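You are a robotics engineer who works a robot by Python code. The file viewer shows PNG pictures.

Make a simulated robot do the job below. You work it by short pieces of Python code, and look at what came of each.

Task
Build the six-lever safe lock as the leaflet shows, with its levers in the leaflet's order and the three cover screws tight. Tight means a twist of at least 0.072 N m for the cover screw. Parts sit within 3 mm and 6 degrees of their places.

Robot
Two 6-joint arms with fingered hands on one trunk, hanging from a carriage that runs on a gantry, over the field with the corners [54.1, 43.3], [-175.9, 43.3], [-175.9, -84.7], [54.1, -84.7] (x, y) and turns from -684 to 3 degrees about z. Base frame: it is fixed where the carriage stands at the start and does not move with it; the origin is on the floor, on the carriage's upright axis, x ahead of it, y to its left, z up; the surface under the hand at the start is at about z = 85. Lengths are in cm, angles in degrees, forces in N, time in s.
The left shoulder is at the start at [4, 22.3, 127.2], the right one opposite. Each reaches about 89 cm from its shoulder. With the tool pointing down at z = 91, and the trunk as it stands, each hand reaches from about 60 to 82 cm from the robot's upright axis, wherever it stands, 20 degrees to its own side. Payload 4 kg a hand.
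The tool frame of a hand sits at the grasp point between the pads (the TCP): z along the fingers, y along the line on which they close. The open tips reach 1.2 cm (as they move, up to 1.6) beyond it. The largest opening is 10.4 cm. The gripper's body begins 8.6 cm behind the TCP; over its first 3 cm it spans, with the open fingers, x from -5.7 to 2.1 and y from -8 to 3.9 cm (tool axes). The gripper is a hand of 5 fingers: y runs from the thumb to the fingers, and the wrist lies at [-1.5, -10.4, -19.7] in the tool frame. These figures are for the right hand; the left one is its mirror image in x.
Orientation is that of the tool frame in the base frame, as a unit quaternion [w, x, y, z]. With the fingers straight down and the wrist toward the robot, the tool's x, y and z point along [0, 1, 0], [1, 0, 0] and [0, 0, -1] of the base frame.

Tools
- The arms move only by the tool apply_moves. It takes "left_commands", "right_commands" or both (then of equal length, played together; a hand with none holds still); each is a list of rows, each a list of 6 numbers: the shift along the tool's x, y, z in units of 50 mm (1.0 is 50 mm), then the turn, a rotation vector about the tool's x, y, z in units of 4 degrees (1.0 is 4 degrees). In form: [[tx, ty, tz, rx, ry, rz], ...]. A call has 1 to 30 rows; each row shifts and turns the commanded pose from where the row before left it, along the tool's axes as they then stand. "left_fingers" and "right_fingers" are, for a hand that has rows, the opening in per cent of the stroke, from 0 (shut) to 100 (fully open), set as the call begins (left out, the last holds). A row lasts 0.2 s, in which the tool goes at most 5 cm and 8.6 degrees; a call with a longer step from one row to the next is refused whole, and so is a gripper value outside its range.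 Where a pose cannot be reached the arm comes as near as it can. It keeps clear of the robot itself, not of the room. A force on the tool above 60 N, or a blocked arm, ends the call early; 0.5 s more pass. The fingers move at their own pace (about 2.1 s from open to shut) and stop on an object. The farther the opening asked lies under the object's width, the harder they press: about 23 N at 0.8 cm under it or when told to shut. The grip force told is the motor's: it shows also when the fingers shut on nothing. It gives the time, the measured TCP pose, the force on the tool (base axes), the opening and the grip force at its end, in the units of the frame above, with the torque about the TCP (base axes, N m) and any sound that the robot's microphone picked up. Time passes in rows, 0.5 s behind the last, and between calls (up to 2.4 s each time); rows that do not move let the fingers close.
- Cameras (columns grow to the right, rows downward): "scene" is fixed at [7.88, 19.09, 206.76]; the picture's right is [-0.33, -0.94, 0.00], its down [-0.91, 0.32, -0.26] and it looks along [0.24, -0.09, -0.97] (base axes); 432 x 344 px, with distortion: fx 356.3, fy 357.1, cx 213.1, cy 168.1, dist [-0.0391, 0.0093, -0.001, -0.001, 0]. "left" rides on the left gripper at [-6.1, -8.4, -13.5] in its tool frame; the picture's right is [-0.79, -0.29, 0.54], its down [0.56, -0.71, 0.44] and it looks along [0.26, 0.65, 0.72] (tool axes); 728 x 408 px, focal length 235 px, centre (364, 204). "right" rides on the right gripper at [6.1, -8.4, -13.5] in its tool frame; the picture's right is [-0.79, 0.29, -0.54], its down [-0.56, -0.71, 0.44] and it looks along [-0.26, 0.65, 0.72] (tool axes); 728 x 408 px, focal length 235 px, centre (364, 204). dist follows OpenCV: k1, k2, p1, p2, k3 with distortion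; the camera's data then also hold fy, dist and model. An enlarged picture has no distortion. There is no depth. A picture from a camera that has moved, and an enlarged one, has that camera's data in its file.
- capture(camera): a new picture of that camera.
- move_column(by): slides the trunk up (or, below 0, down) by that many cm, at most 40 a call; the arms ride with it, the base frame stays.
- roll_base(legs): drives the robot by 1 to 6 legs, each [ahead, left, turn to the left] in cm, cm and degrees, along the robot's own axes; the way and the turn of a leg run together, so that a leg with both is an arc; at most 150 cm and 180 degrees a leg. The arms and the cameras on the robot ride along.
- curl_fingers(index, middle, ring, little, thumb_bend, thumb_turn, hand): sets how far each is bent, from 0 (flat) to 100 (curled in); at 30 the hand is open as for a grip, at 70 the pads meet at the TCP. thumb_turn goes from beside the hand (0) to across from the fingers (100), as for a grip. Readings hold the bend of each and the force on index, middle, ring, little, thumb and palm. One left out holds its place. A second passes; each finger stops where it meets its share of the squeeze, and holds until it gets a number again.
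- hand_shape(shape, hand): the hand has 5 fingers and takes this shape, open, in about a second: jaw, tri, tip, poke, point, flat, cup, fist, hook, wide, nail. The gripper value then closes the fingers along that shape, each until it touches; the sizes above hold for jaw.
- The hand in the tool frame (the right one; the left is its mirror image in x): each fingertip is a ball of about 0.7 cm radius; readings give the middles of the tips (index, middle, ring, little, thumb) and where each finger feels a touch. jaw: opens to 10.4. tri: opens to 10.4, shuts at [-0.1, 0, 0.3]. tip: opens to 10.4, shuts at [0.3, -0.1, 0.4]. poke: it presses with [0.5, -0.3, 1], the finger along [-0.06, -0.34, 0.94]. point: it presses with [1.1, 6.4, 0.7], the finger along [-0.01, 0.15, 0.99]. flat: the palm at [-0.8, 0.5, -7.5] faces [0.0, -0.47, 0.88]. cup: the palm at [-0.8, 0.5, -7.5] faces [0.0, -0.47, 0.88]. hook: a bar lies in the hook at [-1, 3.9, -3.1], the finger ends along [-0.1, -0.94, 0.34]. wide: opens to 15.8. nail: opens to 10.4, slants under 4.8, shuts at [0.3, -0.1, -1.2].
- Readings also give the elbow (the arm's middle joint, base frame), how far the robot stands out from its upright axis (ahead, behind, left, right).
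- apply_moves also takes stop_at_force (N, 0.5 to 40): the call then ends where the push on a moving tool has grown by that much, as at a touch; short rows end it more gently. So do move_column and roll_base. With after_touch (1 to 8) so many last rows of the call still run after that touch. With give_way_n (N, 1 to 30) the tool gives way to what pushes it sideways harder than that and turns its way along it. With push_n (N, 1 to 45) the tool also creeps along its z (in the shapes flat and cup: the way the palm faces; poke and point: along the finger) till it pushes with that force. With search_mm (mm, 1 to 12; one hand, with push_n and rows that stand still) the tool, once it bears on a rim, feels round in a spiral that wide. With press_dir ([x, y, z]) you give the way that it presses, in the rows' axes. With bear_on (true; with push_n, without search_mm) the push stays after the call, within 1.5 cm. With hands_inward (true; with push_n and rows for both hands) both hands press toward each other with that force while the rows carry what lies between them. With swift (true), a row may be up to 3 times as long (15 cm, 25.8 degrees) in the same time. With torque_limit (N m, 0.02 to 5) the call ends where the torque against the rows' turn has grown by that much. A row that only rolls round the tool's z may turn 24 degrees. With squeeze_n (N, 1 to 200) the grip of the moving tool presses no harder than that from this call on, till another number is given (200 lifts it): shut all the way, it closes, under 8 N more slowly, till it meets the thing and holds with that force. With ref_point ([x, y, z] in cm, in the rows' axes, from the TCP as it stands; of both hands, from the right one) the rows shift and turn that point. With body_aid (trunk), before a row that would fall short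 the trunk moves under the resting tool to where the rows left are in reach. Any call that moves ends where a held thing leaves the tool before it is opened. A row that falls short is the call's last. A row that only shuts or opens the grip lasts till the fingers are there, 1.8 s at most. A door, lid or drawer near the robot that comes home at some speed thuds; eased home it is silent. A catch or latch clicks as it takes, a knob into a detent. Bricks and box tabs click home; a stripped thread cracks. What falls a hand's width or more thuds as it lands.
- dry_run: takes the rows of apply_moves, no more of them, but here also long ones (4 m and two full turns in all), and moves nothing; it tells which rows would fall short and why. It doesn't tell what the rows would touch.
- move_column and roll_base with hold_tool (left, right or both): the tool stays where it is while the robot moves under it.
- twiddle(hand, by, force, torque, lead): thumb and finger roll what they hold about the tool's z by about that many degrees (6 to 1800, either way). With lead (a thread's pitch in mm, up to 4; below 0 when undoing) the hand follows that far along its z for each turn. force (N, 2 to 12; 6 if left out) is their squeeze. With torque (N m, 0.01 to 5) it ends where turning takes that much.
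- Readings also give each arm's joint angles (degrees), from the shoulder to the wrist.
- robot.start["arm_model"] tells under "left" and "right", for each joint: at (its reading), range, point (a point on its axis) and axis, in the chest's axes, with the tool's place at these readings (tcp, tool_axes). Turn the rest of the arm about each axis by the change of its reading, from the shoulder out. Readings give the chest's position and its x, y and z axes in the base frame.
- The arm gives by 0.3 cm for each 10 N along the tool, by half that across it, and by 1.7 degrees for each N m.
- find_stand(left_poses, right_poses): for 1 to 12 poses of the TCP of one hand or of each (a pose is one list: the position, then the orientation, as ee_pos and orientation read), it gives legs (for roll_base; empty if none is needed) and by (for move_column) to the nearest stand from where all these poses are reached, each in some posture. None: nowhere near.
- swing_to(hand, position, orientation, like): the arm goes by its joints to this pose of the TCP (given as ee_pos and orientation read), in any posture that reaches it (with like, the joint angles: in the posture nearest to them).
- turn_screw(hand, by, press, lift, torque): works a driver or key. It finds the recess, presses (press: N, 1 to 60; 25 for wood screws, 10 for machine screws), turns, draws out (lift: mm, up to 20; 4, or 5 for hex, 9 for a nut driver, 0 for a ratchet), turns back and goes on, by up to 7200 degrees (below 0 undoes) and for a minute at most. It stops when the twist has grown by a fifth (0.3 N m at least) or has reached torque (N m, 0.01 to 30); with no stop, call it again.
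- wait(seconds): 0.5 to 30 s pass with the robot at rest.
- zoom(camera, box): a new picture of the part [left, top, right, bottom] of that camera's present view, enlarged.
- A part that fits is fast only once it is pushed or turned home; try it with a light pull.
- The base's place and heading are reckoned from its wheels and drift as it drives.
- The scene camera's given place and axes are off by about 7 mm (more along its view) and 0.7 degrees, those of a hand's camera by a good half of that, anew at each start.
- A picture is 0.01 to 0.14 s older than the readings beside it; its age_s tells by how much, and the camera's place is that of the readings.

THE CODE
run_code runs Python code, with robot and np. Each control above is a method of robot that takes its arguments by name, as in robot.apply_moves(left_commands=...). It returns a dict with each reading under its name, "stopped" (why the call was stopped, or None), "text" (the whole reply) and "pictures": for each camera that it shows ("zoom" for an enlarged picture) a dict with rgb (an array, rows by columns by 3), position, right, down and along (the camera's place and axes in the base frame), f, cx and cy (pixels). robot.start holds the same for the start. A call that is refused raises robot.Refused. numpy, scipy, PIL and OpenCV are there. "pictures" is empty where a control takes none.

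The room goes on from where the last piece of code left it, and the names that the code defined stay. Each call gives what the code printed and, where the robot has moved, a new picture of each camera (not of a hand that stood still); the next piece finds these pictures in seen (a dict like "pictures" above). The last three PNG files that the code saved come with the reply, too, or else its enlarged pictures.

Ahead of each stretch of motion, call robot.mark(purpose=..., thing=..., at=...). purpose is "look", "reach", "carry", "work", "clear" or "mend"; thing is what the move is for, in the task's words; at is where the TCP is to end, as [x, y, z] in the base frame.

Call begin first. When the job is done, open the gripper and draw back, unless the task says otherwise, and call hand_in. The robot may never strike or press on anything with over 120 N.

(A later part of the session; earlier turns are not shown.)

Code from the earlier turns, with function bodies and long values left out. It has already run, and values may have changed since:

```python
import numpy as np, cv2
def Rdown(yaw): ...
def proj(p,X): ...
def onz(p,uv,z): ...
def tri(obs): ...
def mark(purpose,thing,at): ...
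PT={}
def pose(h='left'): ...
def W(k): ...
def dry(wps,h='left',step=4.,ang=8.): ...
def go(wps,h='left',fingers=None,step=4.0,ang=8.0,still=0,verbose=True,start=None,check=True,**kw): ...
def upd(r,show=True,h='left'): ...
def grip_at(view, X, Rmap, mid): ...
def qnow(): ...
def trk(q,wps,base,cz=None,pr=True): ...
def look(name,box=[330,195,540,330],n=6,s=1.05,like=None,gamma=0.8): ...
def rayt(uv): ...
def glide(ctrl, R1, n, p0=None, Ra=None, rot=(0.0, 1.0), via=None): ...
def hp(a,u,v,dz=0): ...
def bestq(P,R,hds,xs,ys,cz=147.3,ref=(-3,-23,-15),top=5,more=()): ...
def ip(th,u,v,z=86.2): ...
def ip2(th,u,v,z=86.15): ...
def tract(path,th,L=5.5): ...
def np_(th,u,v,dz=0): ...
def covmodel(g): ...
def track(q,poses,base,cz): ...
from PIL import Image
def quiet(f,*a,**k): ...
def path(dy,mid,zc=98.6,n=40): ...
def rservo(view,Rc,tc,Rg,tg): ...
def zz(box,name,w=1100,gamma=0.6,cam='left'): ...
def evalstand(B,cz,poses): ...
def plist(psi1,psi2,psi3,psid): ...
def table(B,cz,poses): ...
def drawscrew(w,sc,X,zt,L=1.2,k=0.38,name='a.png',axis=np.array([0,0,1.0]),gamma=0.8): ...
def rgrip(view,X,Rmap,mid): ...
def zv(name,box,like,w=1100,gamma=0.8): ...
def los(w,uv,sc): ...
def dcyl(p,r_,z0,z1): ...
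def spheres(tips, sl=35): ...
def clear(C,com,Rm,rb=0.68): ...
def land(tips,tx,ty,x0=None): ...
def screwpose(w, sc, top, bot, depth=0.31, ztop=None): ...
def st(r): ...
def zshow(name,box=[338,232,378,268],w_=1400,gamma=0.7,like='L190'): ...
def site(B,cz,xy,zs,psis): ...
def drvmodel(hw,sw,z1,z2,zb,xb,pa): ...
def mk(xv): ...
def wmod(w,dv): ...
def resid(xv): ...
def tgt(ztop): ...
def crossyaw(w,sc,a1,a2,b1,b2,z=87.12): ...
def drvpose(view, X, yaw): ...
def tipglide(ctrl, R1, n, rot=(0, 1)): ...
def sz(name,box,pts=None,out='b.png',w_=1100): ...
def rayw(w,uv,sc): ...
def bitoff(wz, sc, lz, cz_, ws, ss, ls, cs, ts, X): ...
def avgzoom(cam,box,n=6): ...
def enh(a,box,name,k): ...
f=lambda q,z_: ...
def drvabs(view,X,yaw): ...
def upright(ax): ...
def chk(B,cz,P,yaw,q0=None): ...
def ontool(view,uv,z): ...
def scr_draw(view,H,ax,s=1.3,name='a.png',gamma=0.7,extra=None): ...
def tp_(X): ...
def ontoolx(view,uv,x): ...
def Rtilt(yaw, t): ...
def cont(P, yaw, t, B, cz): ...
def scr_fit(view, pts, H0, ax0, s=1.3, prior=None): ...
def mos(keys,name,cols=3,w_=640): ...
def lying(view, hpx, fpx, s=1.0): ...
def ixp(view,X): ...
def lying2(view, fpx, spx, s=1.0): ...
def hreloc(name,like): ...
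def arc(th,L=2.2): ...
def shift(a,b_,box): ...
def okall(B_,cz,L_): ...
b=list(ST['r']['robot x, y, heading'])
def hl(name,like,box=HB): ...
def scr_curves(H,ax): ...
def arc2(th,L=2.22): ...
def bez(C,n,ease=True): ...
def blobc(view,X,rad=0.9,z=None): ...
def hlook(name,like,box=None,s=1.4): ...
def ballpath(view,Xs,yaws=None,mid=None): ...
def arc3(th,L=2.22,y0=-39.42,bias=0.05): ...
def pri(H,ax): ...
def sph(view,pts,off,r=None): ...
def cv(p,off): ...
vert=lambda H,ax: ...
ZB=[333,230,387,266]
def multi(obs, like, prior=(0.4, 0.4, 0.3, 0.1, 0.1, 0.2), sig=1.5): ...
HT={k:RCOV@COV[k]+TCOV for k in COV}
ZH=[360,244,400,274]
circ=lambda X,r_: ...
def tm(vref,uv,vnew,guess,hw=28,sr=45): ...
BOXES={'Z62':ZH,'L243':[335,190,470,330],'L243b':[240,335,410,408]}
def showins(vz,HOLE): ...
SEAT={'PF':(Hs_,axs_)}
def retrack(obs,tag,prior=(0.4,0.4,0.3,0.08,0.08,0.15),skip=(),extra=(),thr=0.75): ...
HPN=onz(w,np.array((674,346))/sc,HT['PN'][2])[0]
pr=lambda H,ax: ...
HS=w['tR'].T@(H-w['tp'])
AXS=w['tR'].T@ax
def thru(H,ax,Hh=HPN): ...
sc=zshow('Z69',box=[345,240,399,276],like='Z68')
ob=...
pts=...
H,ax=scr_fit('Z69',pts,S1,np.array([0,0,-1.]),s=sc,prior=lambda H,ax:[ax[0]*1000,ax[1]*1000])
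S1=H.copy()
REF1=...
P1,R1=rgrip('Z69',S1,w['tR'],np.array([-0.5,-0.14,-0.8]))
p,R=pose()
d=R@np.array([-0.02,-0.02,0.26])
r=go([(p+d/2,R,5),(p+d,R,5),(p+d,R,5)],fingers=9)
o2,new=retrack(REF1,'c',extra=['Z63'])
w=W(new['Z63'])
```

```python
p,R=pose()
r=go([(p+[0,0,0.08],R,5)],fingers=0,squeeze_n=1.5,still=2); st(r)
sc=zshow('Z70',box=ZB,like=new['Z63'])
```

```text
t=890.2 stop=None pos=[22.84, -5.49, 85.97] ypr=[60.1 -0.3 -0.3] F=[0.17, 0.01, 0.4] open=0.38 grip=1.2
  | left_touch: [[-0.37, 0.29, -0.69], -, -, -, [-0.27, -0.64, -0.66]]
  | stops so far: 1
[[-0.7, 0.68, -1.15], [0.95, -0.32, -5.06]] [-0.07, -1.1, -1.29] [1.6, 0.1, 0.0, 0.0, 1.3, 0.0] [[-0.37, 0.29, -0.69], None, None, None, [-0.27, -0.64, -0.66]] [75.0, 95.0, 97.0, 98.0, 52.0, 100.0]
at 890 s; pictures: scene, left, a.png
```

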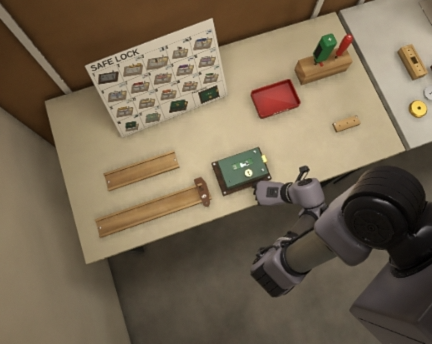

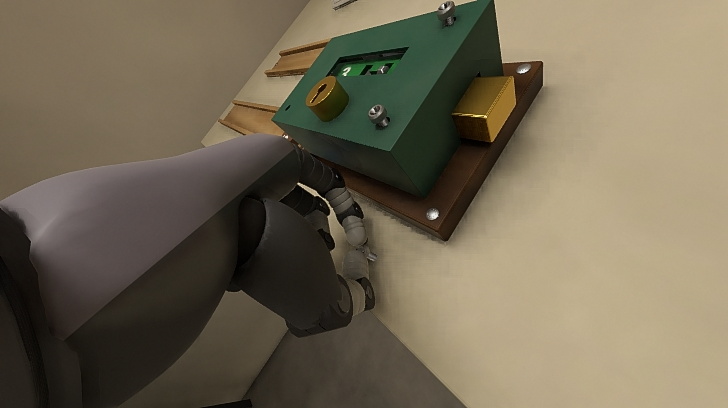

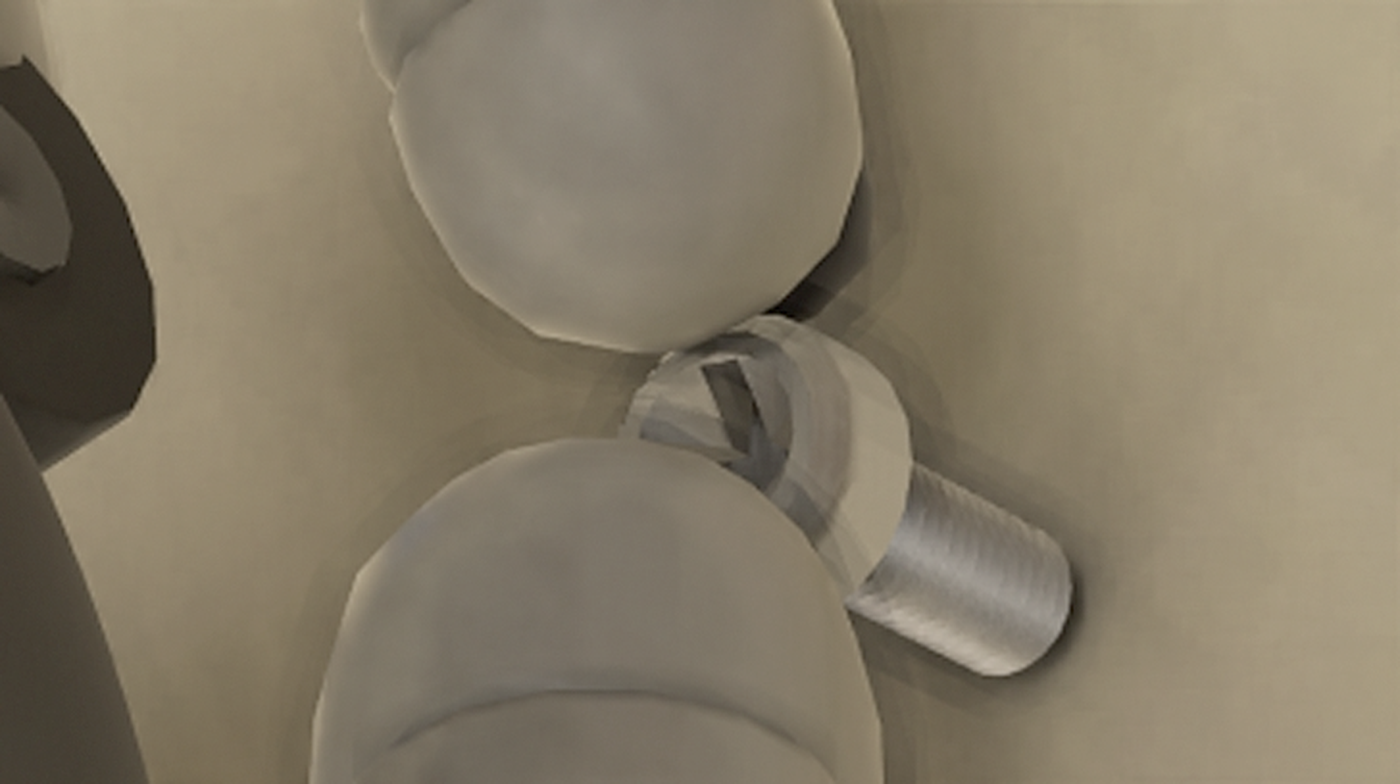

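```python
p,R=pose()
mark('carry','cover screw',[29.2,5.4,93.6])
r=go([(p+[0,0,z],R,5) for z in (0.08,0.2,0.4,0.8,1.5)]); st(r)
sc=zshow('Z71',box=ZB,like='Z70')
w=W('Z71'); scr_draw('Z71',w['tp']+w['tR']@HS,w['tR']@AXS,s=sc)
```

```text
t=891.6 stop=None pos=[22.87, -5.63, 87.44] ypr=[60.1 -0.3 -0.3] F=[-0.6, 0.4, 1.4] open=0.35 grip=1.1
  | left_touch: [[-0.46, 0.34, -0.65], -, -, -, [-0.28, -0.54, -0.59]]
  | stops so far: 1
[[-0.7, 0.68, -1.15], [0.95, -0.32, -5.06]] [0.08, -0.93, -1.23] [1.2, 0.0, 0.0, 0.0, 1.2, 0.0] [[-0.46, 0.34, -0.65], None, None, None, [-0.28, -0.54, -0.59]] [75.0, 95.0, 97.0, 98.0, 52.0, 100.0]
at 892 s; pictures: scene, left, a.png
```

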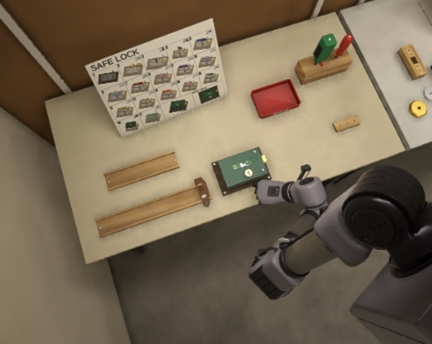

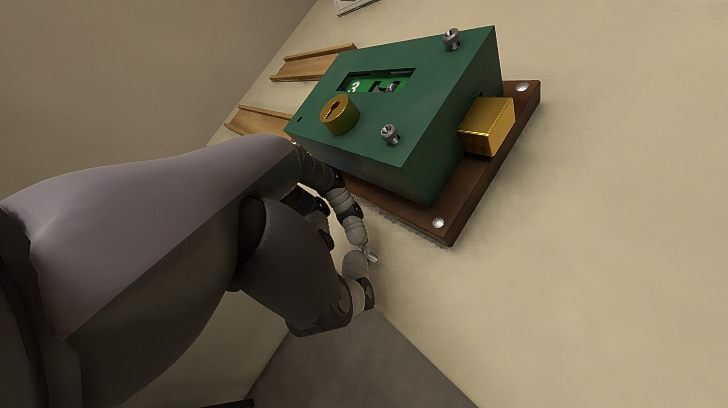

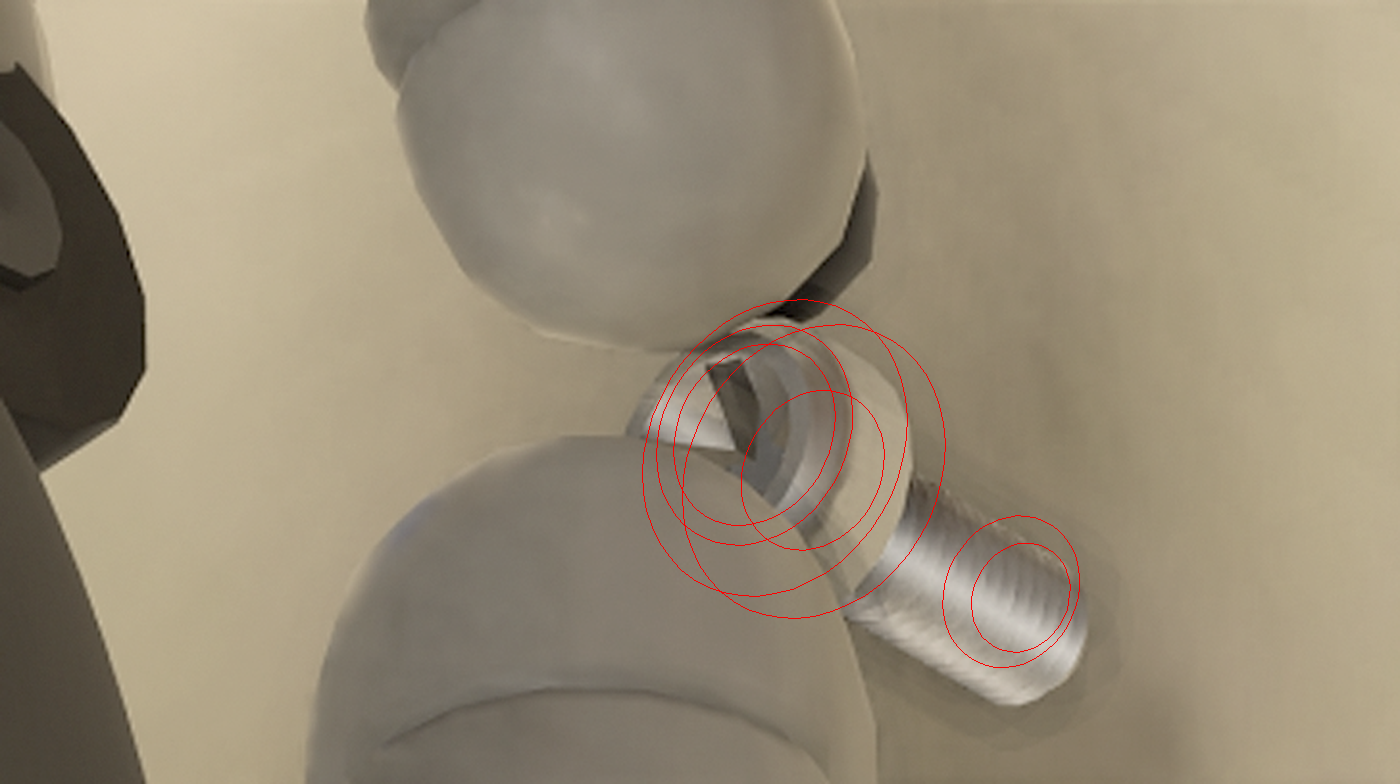

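```python
pts={0:[(650,420),(705,366),(745,360),(780,385),(790,430),(778,500)],2:[(628,432),(660,375),(705,338),(770,316)],3:[(910,445),(908,500),(878,565),(845,605),(880,372)],5:[(1086,605),(1082,655),(1052,694),(1015,706)],'sh':[(920,480),(1050,560),(860,622),(970,688)]}
w=W('Z71')
pr=lambda H,ax:[((w['tR'].T@(H-w['tp']))[1]+0.2)*500]
H,ax=scr_fit('Z71',pts,w['tp']+w['tR']@np.array([-0.45,-0.2,-1.0]),w['tR'][:,2],s=sc,prior=pr)
FT=w['tR'].T@(H+1.75*ax-w['tp']); HS=w['tR'].T@(H-w['tp']); AXS=w['tR'].T@ax; print('foot',FT.round(2))
P1,R1=grip_at('Z71',HT['PL']+[0,0,0.85],Rdown(60),FT); p,R=pose(); print(p,P1)
wps=glide([p+[0,0,8],np.array([24,3,96.3]),P1+[0,0,1.3],P1],R1,11)
for P,R_,_ in wps: print((P+R_@FT).round(1),(P+R_@np.array([-1,3.8,-4.5])).round(1))
trk(qnow(),wps,b); print(dry(wps)['text'][:100])
mark('carry','cover screw',P1)
r=go(wps,still=1); st(r)
BOXES['L248']=[335,130,540,400]
look('L248',box=BOXES['L248'],n=4,s=1.0,like='Z71',gamma=0.6)
w=W('L248'); print({k:(proj(w,[HT[k]])[0]).round(0).tolist() for k in HT},{k:(proj(w,[PT[k]])[0]).round(0).tolist() for k in ('wFR','wNR','wFL','wNL')})
Image.open('a.png').save('b.png')
BOXES['Z72']=ZH
sc=zshow('Z72',box=ZH,like='Z71')
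```

```text
rms 1.9 in tool [-0.46 -0.2  -1.08] [-0.02 -0.08  1.  ]
foot [-0.49 -0.33  0.67]
[22.899 -5.529 87.401] [29.087  5.51  93.847]
[23.2 -6.  88. ] [25.6 -2.7 93.1]
[23.3 -5.5 89.8] [25.7 -2.2 95. ]
[23.5 -4.4 91.7] [26.  -1.1 96.9]
[24.1 -2.6 93.2] [26.5  0.7 98.4]
[25.  -0.5 94.2] [27.4  2.8 99.4]
[26.1  1.6 94.5] [28.6  4.9 99.7]
[27.3  3.2 94.5] [29.8  6.5 99.7]
[28.4  4.3 94.1] [30.8  7.6 99.3]
[29.   4.8 93.7] [31.5  8.1 98.9]
[29.3  5.  93.4] [31.8  8.3 98.6]
[29.4  5.  93.2] [31.8  8.3 98.4]
q [-50.  22. 104. -10. -81. 143.] margin 16 J2min 2 err 0.00 ymax 19 maxstep 5
every row is in reach
left fingertips at the last pose, as now bent (base frame): [[29.8, 5.9, 95.1]
t=894.2 stop=None pos=[28.8, 5.52, 93.86] ypr=[60.7 -0.6 -0.2] F=[0.8, -0.2, 0.0] open=0.35 grip=1.0
  | left_touch: [[-0.54, 0.3, -0.62], -, -, -, [-0.32, -0.61, -0.57]]
  | stops so far: 1
[[-0.7, 0.68, -1.15], [0.95, -0.32, -5.06]] [0.08, -0.93, -1.23] [1.1, 0.1, 0.0, 0.0, 1.1, 0.0] [[-0.54, 0.3, -0.62], None, None, None, [-0.32, -0.61, -0.57]] [75.0, 95.0, 97.0, 98.0, 52.0, 100.0]
{'PN': [1044.0, 1107.0], 'PF': [1316.0, 507.0], 'PL': [209.0, 513.0], 'kNR': [1198.0, 1432.0], 'kNL': [112.0, 540.0], 'kFL': [373.0, 136.0], 'kFR': [1638.0, 483.0], 'bNR': [1084.0, 1264.0], 'bNL': [226.0, 594.0], 'bFL': [442.0, 250.0], 'bFR': [1410.0, 592.0], 'wiNR': [949.0, 692.0], 'wiFR': [1030.0, 540.0], 'wiNL': [412.0, 419.0], 'wiFL': [474.0, 318.0], 'boss': [552.0, 710.0], 'nN': [1231.0, 959.0], 'nF': [1339.0, 737.0]} {'wFR': [1550.0, 590.0], 'wNR': [1166.0, 1407.0], 'wFL': [419.0, 218.0], 'wNL': [180.0, 597.0]}
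at 894 s; pictures: scene, left, b.png, a.png
```

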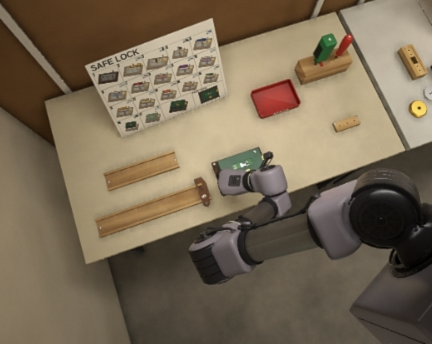

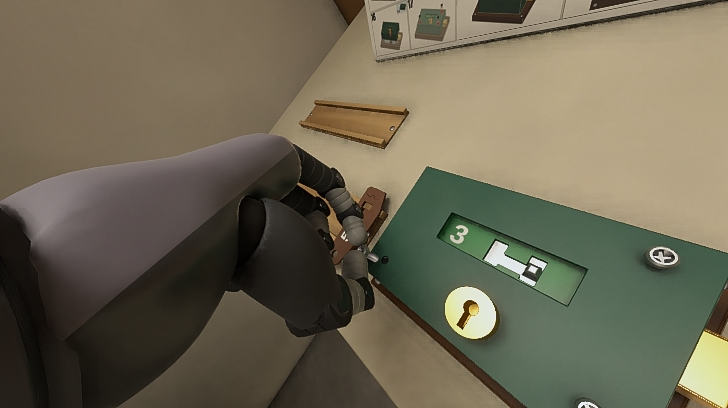

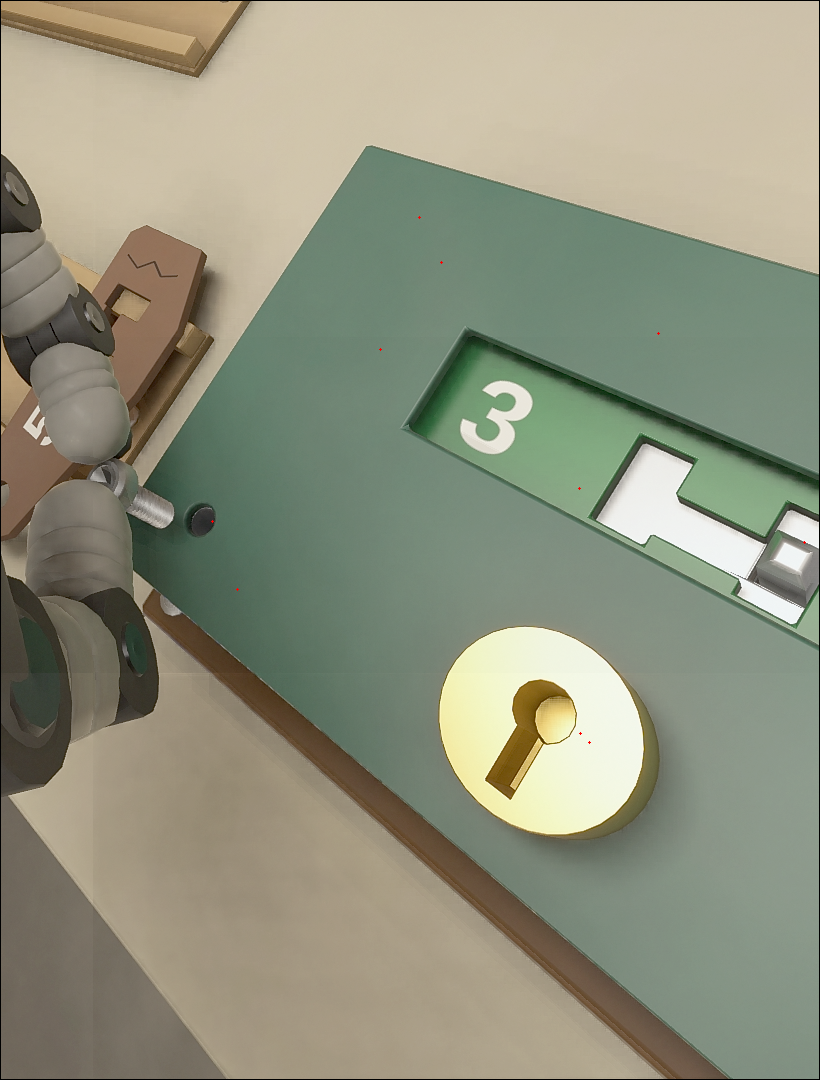

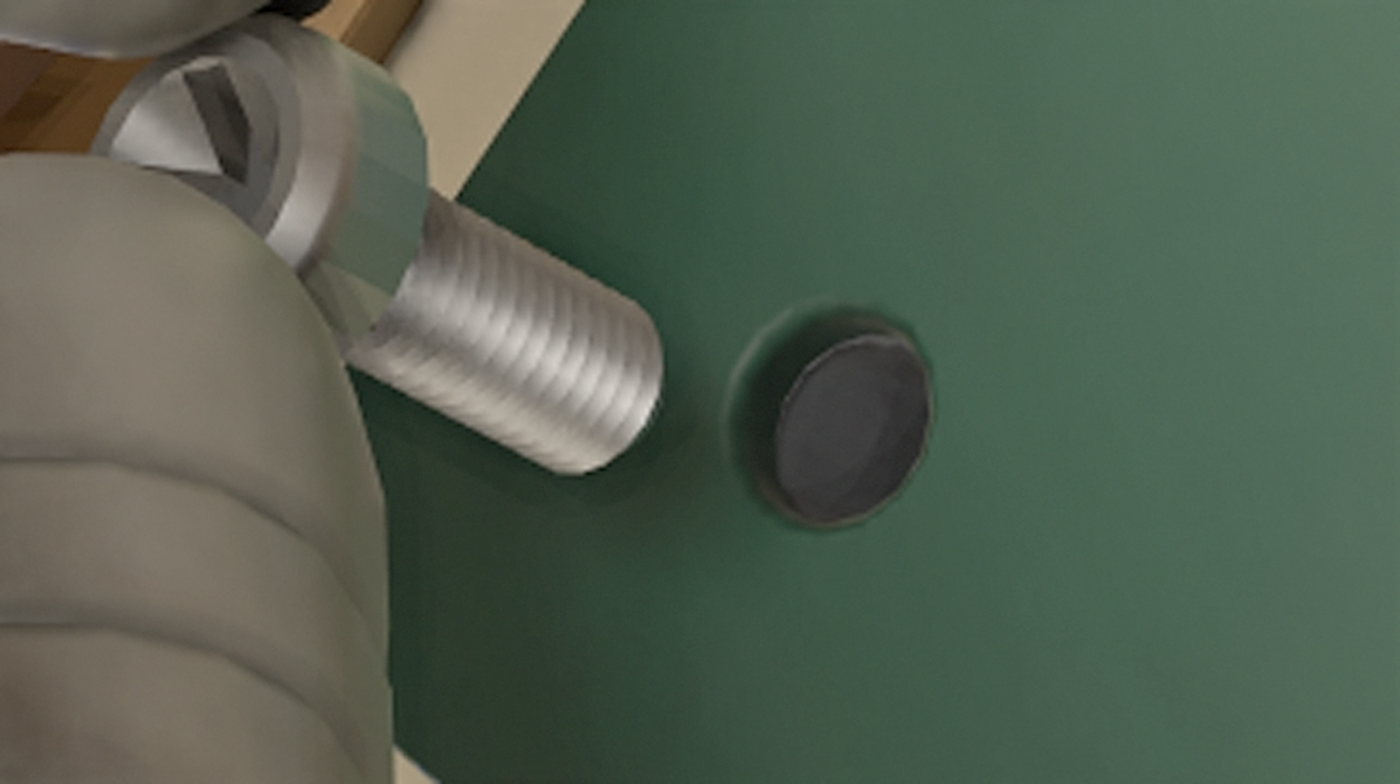

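```python
BOXES['L248b']=[550,220,728,330]
look('L248b',box=BOXES['L248b'],n=4,s=1.5,like='Z71',gamma=0.6)
w=W('L248b'); print({k:(proj(w,[HT[k]])[0]*1.5).round(0).tolist() for k in ('wiNR','wiFR','kFR','PF')},proj(w,[SEAT['PF'][0]])[0]*1.5)
```

```text
{'wiNR': [157.0, 498.0], 'wiFR': [279.0, 271.0], 'kFR': [1190.0, 185.0], 'PF': [708.0, 220.0]} [752.483 186.62 ]
at 894 s; pictures: a.png
```

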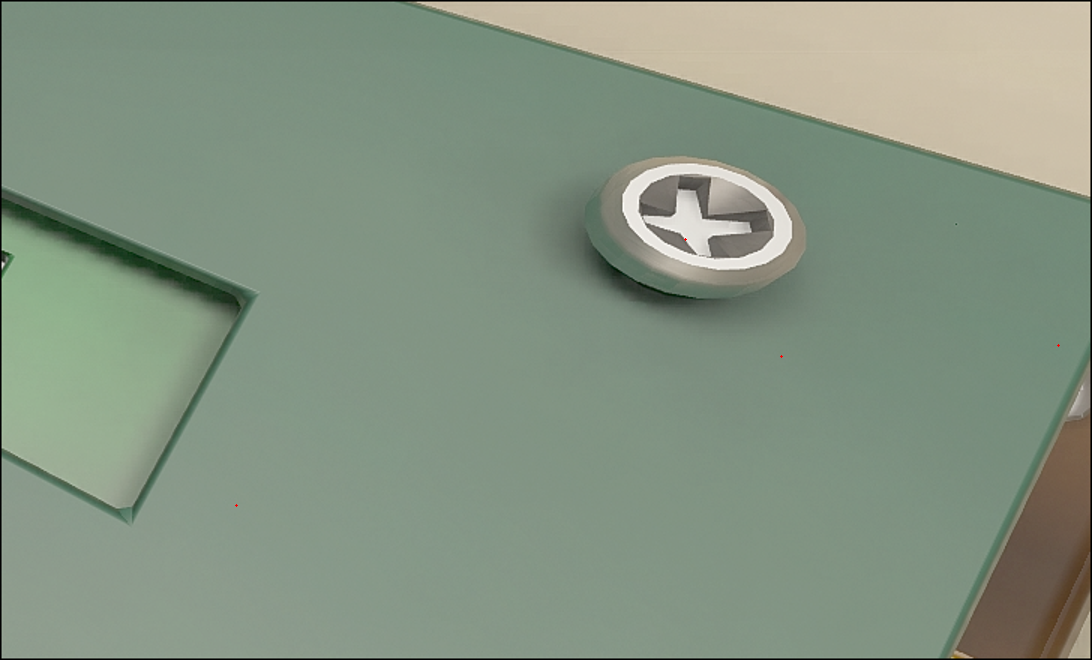

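```python
ob=[('Z72',HT['PL'],np.array((830,416))/sc)]+[('L248',X,np.array(v)) for X,v in ((HT['kFL'],(368,145)),(HT['wiNL'],(402,428)),(HT['wiFL'],(467,327)))]+[('L248b',X,np.array(v)/1.5) for X,v in ((HT['wiNR'],(129,520)),(HT['wiFR'],(254,296)),(SEAT['PF'][0],(707,216)))]
multi(ob,'Z71',prior=(0.5,0.5,0.15,0.3,0.3,0.5),sig=1.5)
w=W('Z72'); HPL=onz(w,np.array((830,416))/sc,HT['PL'][2])[0]; print(HPL)
pts={0:[(110,150),(140,100),(185,68),(225,64),(262,90),(278,140),(262,205)],2:[(92,152),(120,92),(175,45),(255,14)],3:[(427,150),(425,225),(385,312),(345,358),(395,78)],5:[(661,350),(657,405),(620,455),(575,475)],'sh':[(440,195),(630,300),(365,372),(540,465)]}
pr=lambda H,ax:[((w['tR'].T@(H-w['tp']))[1]+0.2)*500]
H,ax=scr_fit('Z72',pts,w['tp']+w['tR']@HS,w['tR']@AXS,s=sc,prior=pr)
FT=w['tR'].T@(H+1.75*ax-w['tp']); HS=w['tR'].T@(H-w['tp']); AXS=w['tR'].T@ax
showins('Z72',HPL)
w=W('L248')
REF=[('L248',X,proj(w,[X])[0]) for X in (HT['kFL'],HT['wiNL'],HT['wiFL'],onz(w,np.array((497,417.)),91.75)[0],onz(w,np.array((502,788.)),93.65)[0])]+[('L248b',X,proj(W('L248b'),[X])[0]) for X in (HT['wiNR'],HT['wiFR'],SEAT['PF'][0])]
```

```text
multi [ 0.227  0.056  0.081 -0.651  0.082 -0.343] res [ 1.4 -0.3 -0.6  0.5  1.1  0.6 -1.4  1.7 -0.9 -1.6 -3.3 -1.4  3.2  1.1]
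[29.53   5.118 92.251]
rms 1.7 in tool [-0.46 -0.2  -1.1 ] [-0.07 -0.09  0.99]
hole in tool [-0.793 -0.26   1.636] foot [-0.579 -0.367  0.637] foot-hole (map) [-0.247  0.013  0.997]
at 894 s; pictures: a.png
```

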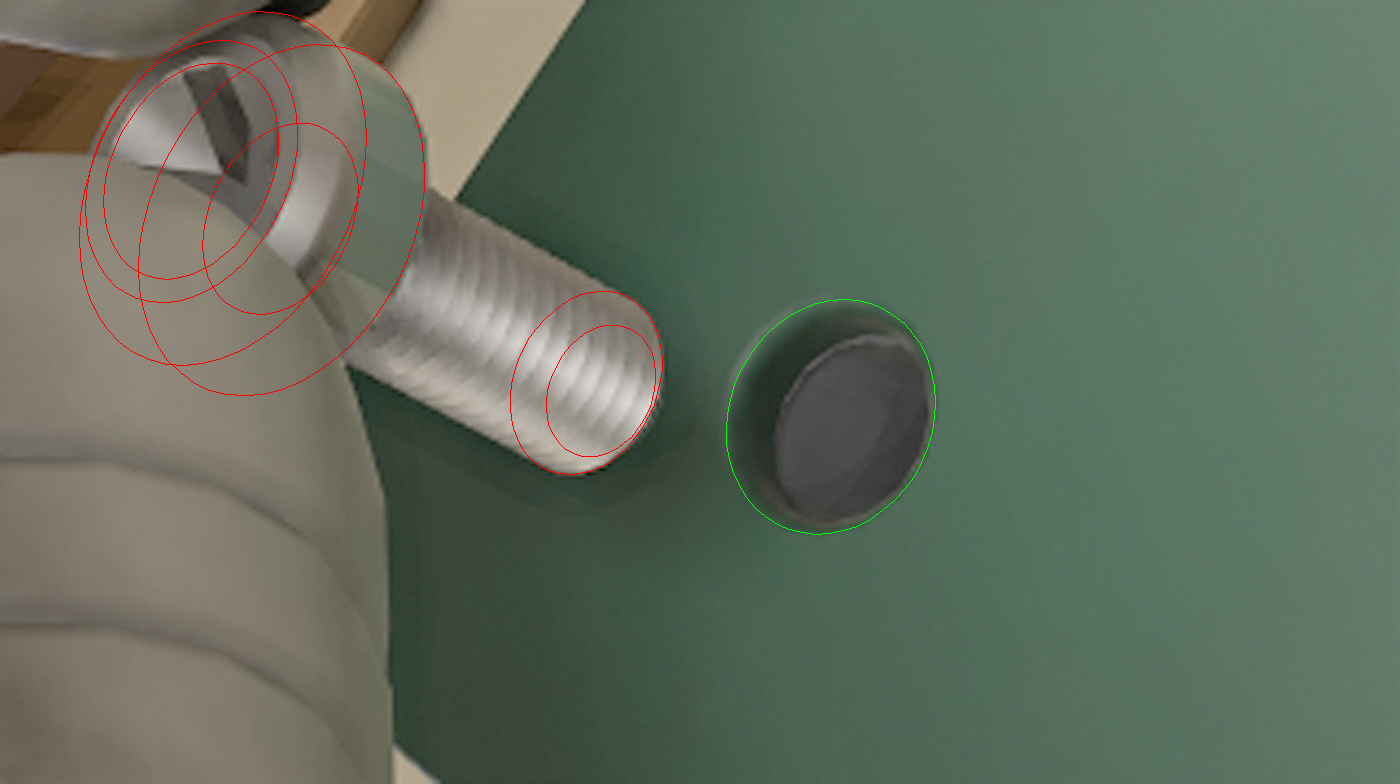

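```python
p,R=pose(); d=np.array([0.23,-0.01,-0.7])
r=go([(p+d*[0.7,0.7,0.35],R,5),(p+d*[1,1,0.75],R,5),(p+d,R,5),(p+d,R,5)]); st(r)
o2,new=retrack(REF,'b',extra=['Z72'])
showins(new['Z72'],HPL)
```

```text
t=895.1 stop=None pos=[28.98, 5.6, 93.23] ypr=[60.7 -0.6 -0.2] F=[0.2, 0.6, -0.4] open=0.35 grip=1.6
  | left_touch: [[-0.45, 0.29, -0.58], -, -, -, [-0.31, -0.62, -0.63]]
  | stops so far: 1
[[-0.7, 0.68, -1.15], [0.95, -0.32, -5.06]] [0.08, -0.93, -1.23] [1.1, 0.0, 0.1, 0.1, 1.0, 0.1] [[-0.45, 0.29, -0.58], None, None, None, [-0.31, -0.62, -0.63]] [75.0, 95.0, 97.0, 98.0, 52.0, 100.0]
multi [ 0.181  0.121  0.057 -0.635  0.08  -0.325] res [-0.3 -0.1  0.  -0.  -0.  -0.  -0.3  0.1  0.6 -0.3 -0.2  0.2 -0.3  0.1  0.2 -0. ]
hole in tool [-0.514 -0.373  1.06 ] foot [-0.579 -0.367  0.637] foot-hole (map) [ 0.056 -0.026  0.423]
at 895 s; pictures: scene, left, a.png
```

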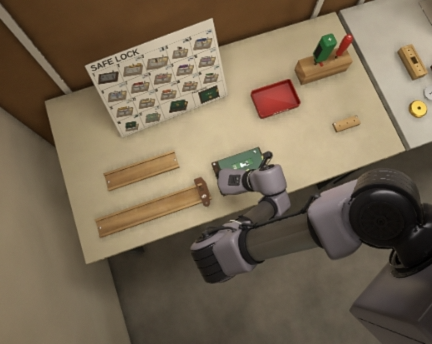

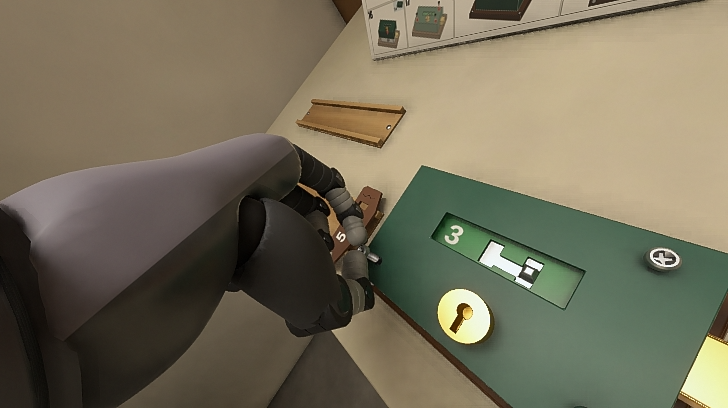

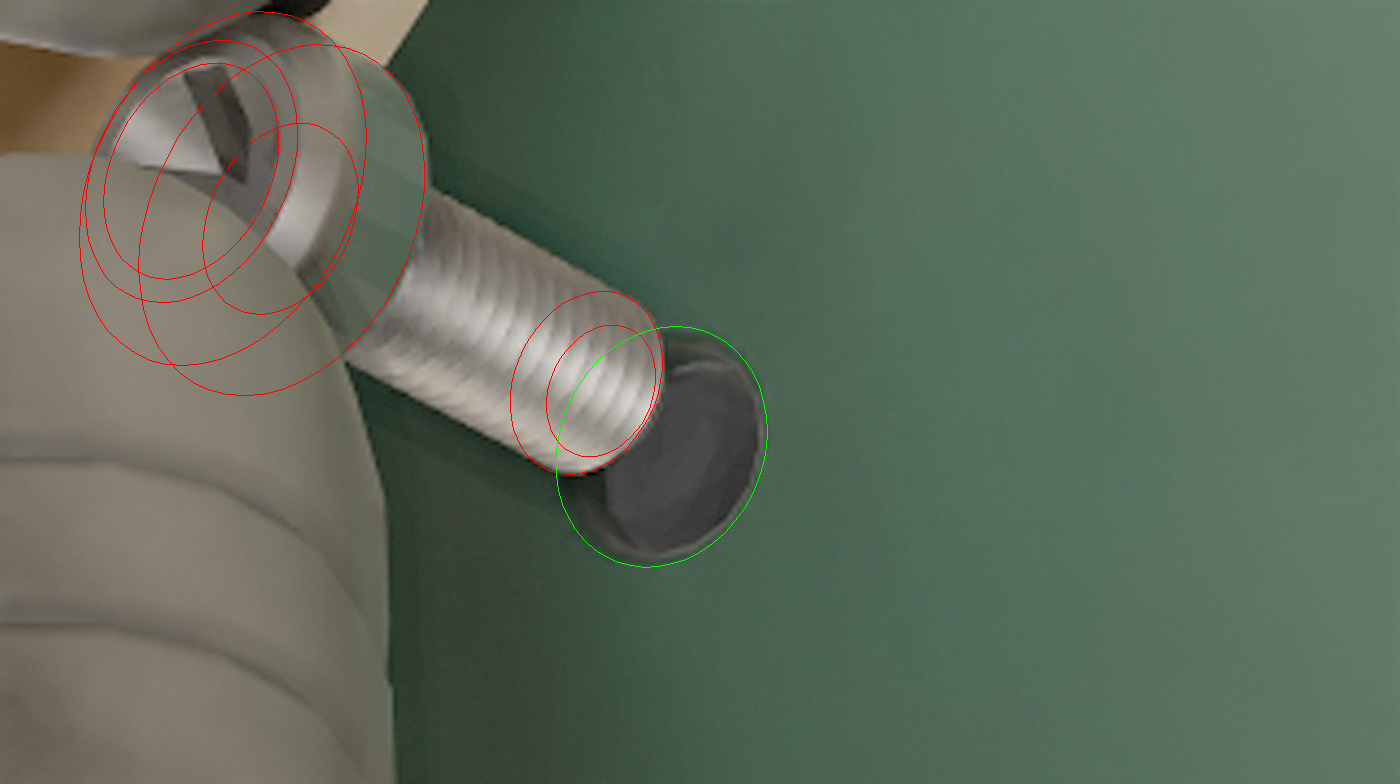

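```python
p,R=pose(); e=np.array([-0.045,0.02,0])
r=go([(p+e+[0,0,-0.2],R,5),(p+e+[0,0,-0.42],R,5),(p+e+[0,0,-0.6],R,5)]); st(r)
o2,new=retrack(REF,'c',extra=['Z72'])
showins(new['Z72'],HPL)
```

```text
t=896.0 stop=None pos=[28.94, 5.61, 92.66] ypr=[60.7 -0.6 -0.2] F=[-0.7, 0.8, 0.3] open=0.35 grip=1.7
  | left_touch: [[-0.47, 0.34, -0.51], -, -, -, [-0.28, -0.57, -0.51]]
  | stops so far: 1
[[-0.7, 0.68, -1.15], [0.95, -0.32, -5.06]] [0.08, -0.93, -1.23] [1.3, 0.0, 0.0, 0.0, 1.1, 0.0] [[-0.47, 0.34, -0.51], None, None, None, [-0.28, -0.57, -0.51]] [75.0, 95.0, 97.0, 98.0, 52.0, 100.0]
multi [ 0.137  0.006  0.129 -0.675  0.094 -0.246] res [-0.2  0.4 -0.2  0.4 -0.1  0.4 -0.6  0.3  0.8 -1.1 -0.5  0.4 -0.5  0.1  0.9 -0.3]
hole in tool [-0.605 -0.376  0.43 ] foot [-0.579 -0.367  0.637] foot-hole (map) [-0.017  0.022 -0.207]
at 896 s; pictures: scene, left, a.png
```

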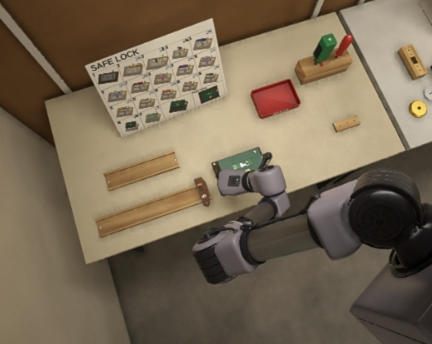

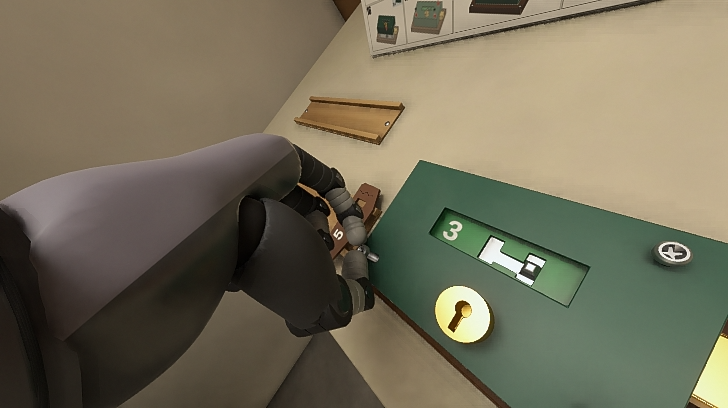

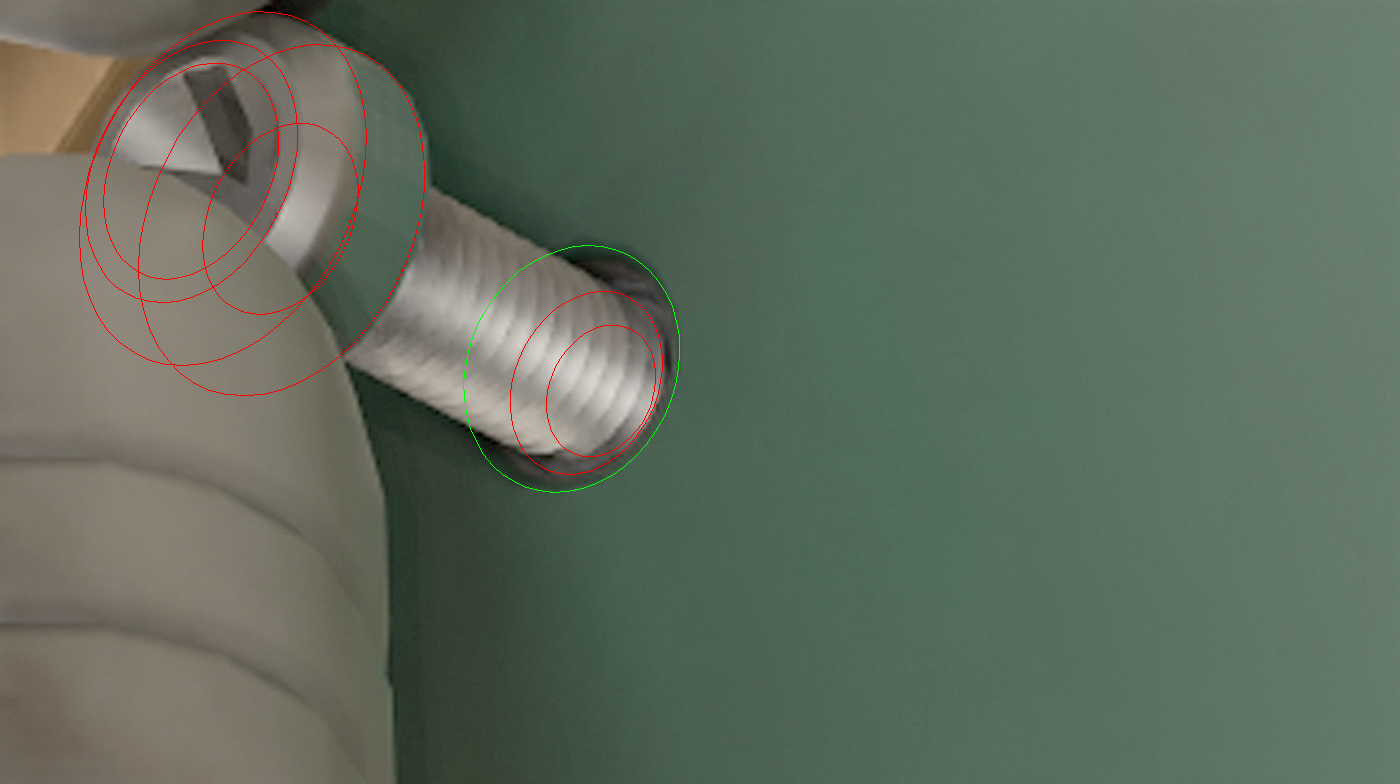

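```python
p,R=pose(); e=R@np.array([-0.1,-0.13,0])
r=go([(p+e*f+[0,0,-z],R,5) for f,z in ((0.3,0.12),(0.6,0.25),(0.85,0.38),(1,0.5))]); st(r)
o2,new=retrack(REF,'d',extra=['Z72'])
showins(new['Z72'],HPL)
```

```text
t=897.1 stop=None pos=[28.94, 5.39, 92.09] ypr=[60.7 -0.6 -0.2] F=[-0.4, -1.0, 0.1] open=0.35 grip=1.8
  | left_touch: [[-0.52, 0.29, -0.65], -, -, -, [-0.43, -0.59, -0.62]]
  | stops so far: 1
[[-0.7, 0.68, -1.15], [0.95, -0.32, -5.06]] [0.08, -0.93, -1.23] [1.5, 0.0, 0.0, 0.0, 1.5, 0.0] [[-0.52, 0.29, -0.65], None, None, None, [-0.43, -0.59, -0.62]] [75.0, 95.0, 97.0, 98.0, 52.0, 100.0]
lost 7 0.69
multi [ 0.045  0.117  0.112 -0.617  0.091 -0.314] res [-0.5  0.  -0.5  0.1 -0.1 -0.1 -0.7 -0.2  1.1 -1.1 -0.1  0.8  0.2  0.4]
hole in tool [-0.563 -0.281 -0.033] foot [-0.579 -0.367  0.637] foot-hole (map) [-0.024 -0.083 -0.67 ]
at 897 s; pictures: scene, left, a.png
```

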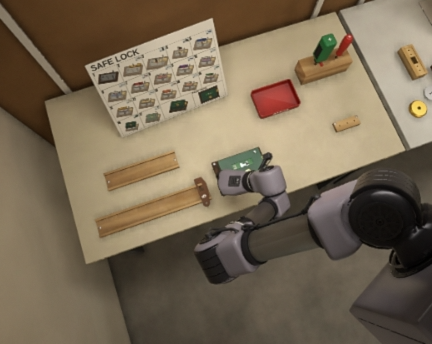

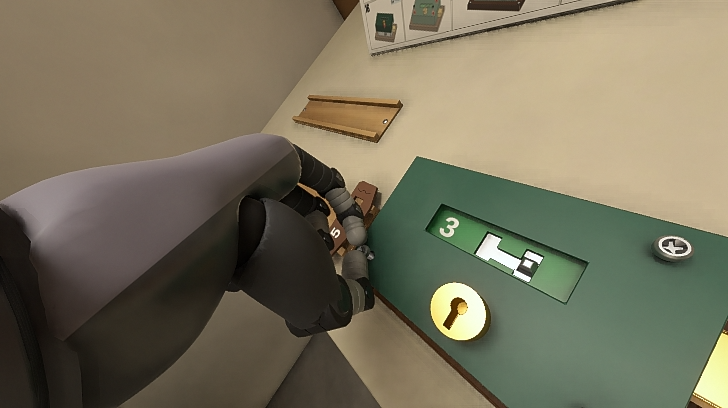

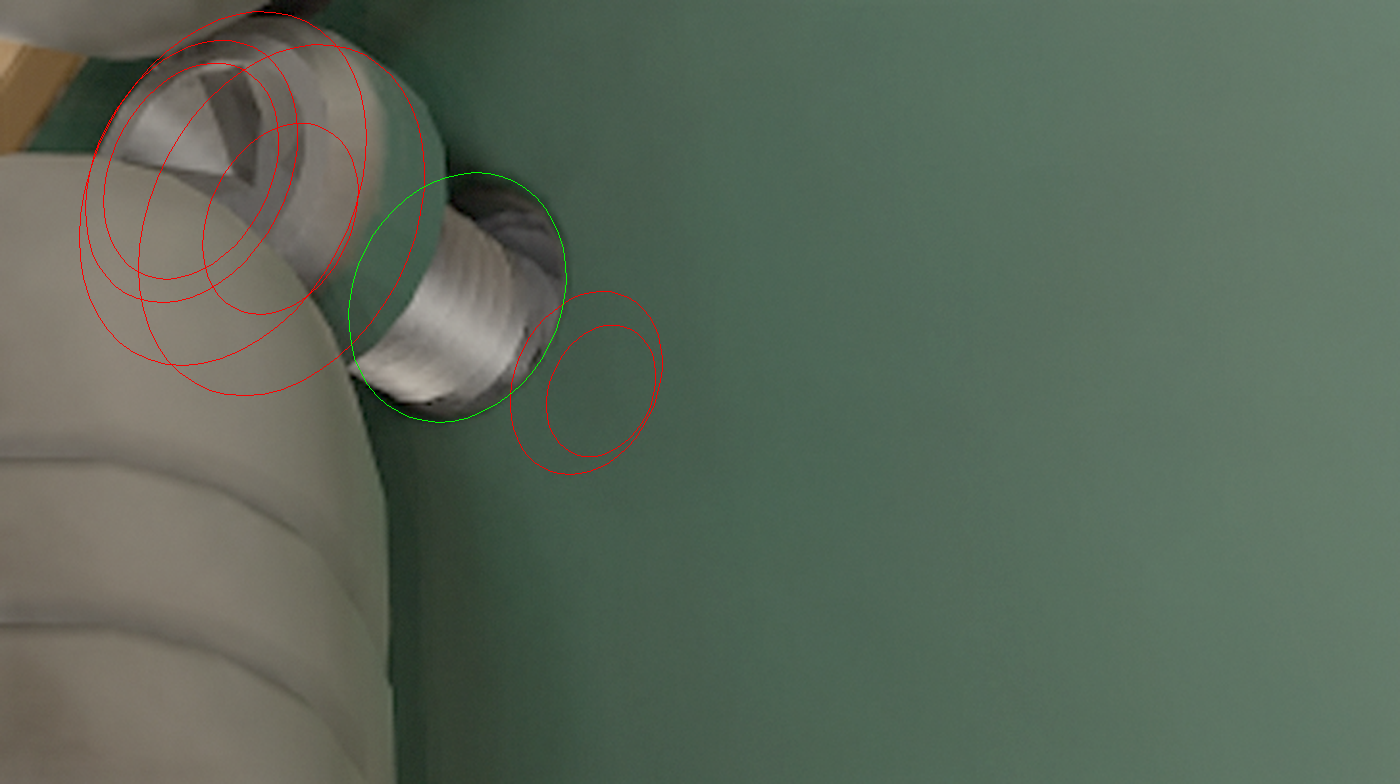

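```python
mark('clear','cover screw',pose()[0])
r=upd(robot.apply_moves(left_commands=[[0]*6]*2,left_fingers=18,squeeze_n=200)); st(r)
o2,new=retrack(REF,'e',extra=['Z72'])
showins(new['Z72'],HPL)
```

```text
t=898.5 stop=None pos=[28.94, 5.38, 92.1] ypr=[60.7 -0.6 -0.2] F=[-0.07, 0.0, -0.24] open=1.76 grip=0.1
  | stops so far: 1
[[-0.67, 1.71, -1.17], [0.93, -0.39, -4.69]] [-0.06, -1.73, -1.31] [0.0, 0.1, 0.1, 0.0, 0.0, 0.0] None [72.0, 93.0, 95.0, 96.0, 50.0, 100.0]
lost 7 0.7
multi [ 0.076  0.055  0.093 -0.615  0.089 -0.311] res [-0.3 -0.2 -0.5  0.1 -0.2 -0.  -0.8 -0.1  1.2 -1.1 -0.1  0.7  0.2  0.4]
hole in tool [-0.492 -0.245 -0.045] foot [-0.579 -0.367  0.637] foot-hole (map) [ 0.02  -0.149 -0.682]
at 899 s; pictures: scene, left, a.png
```

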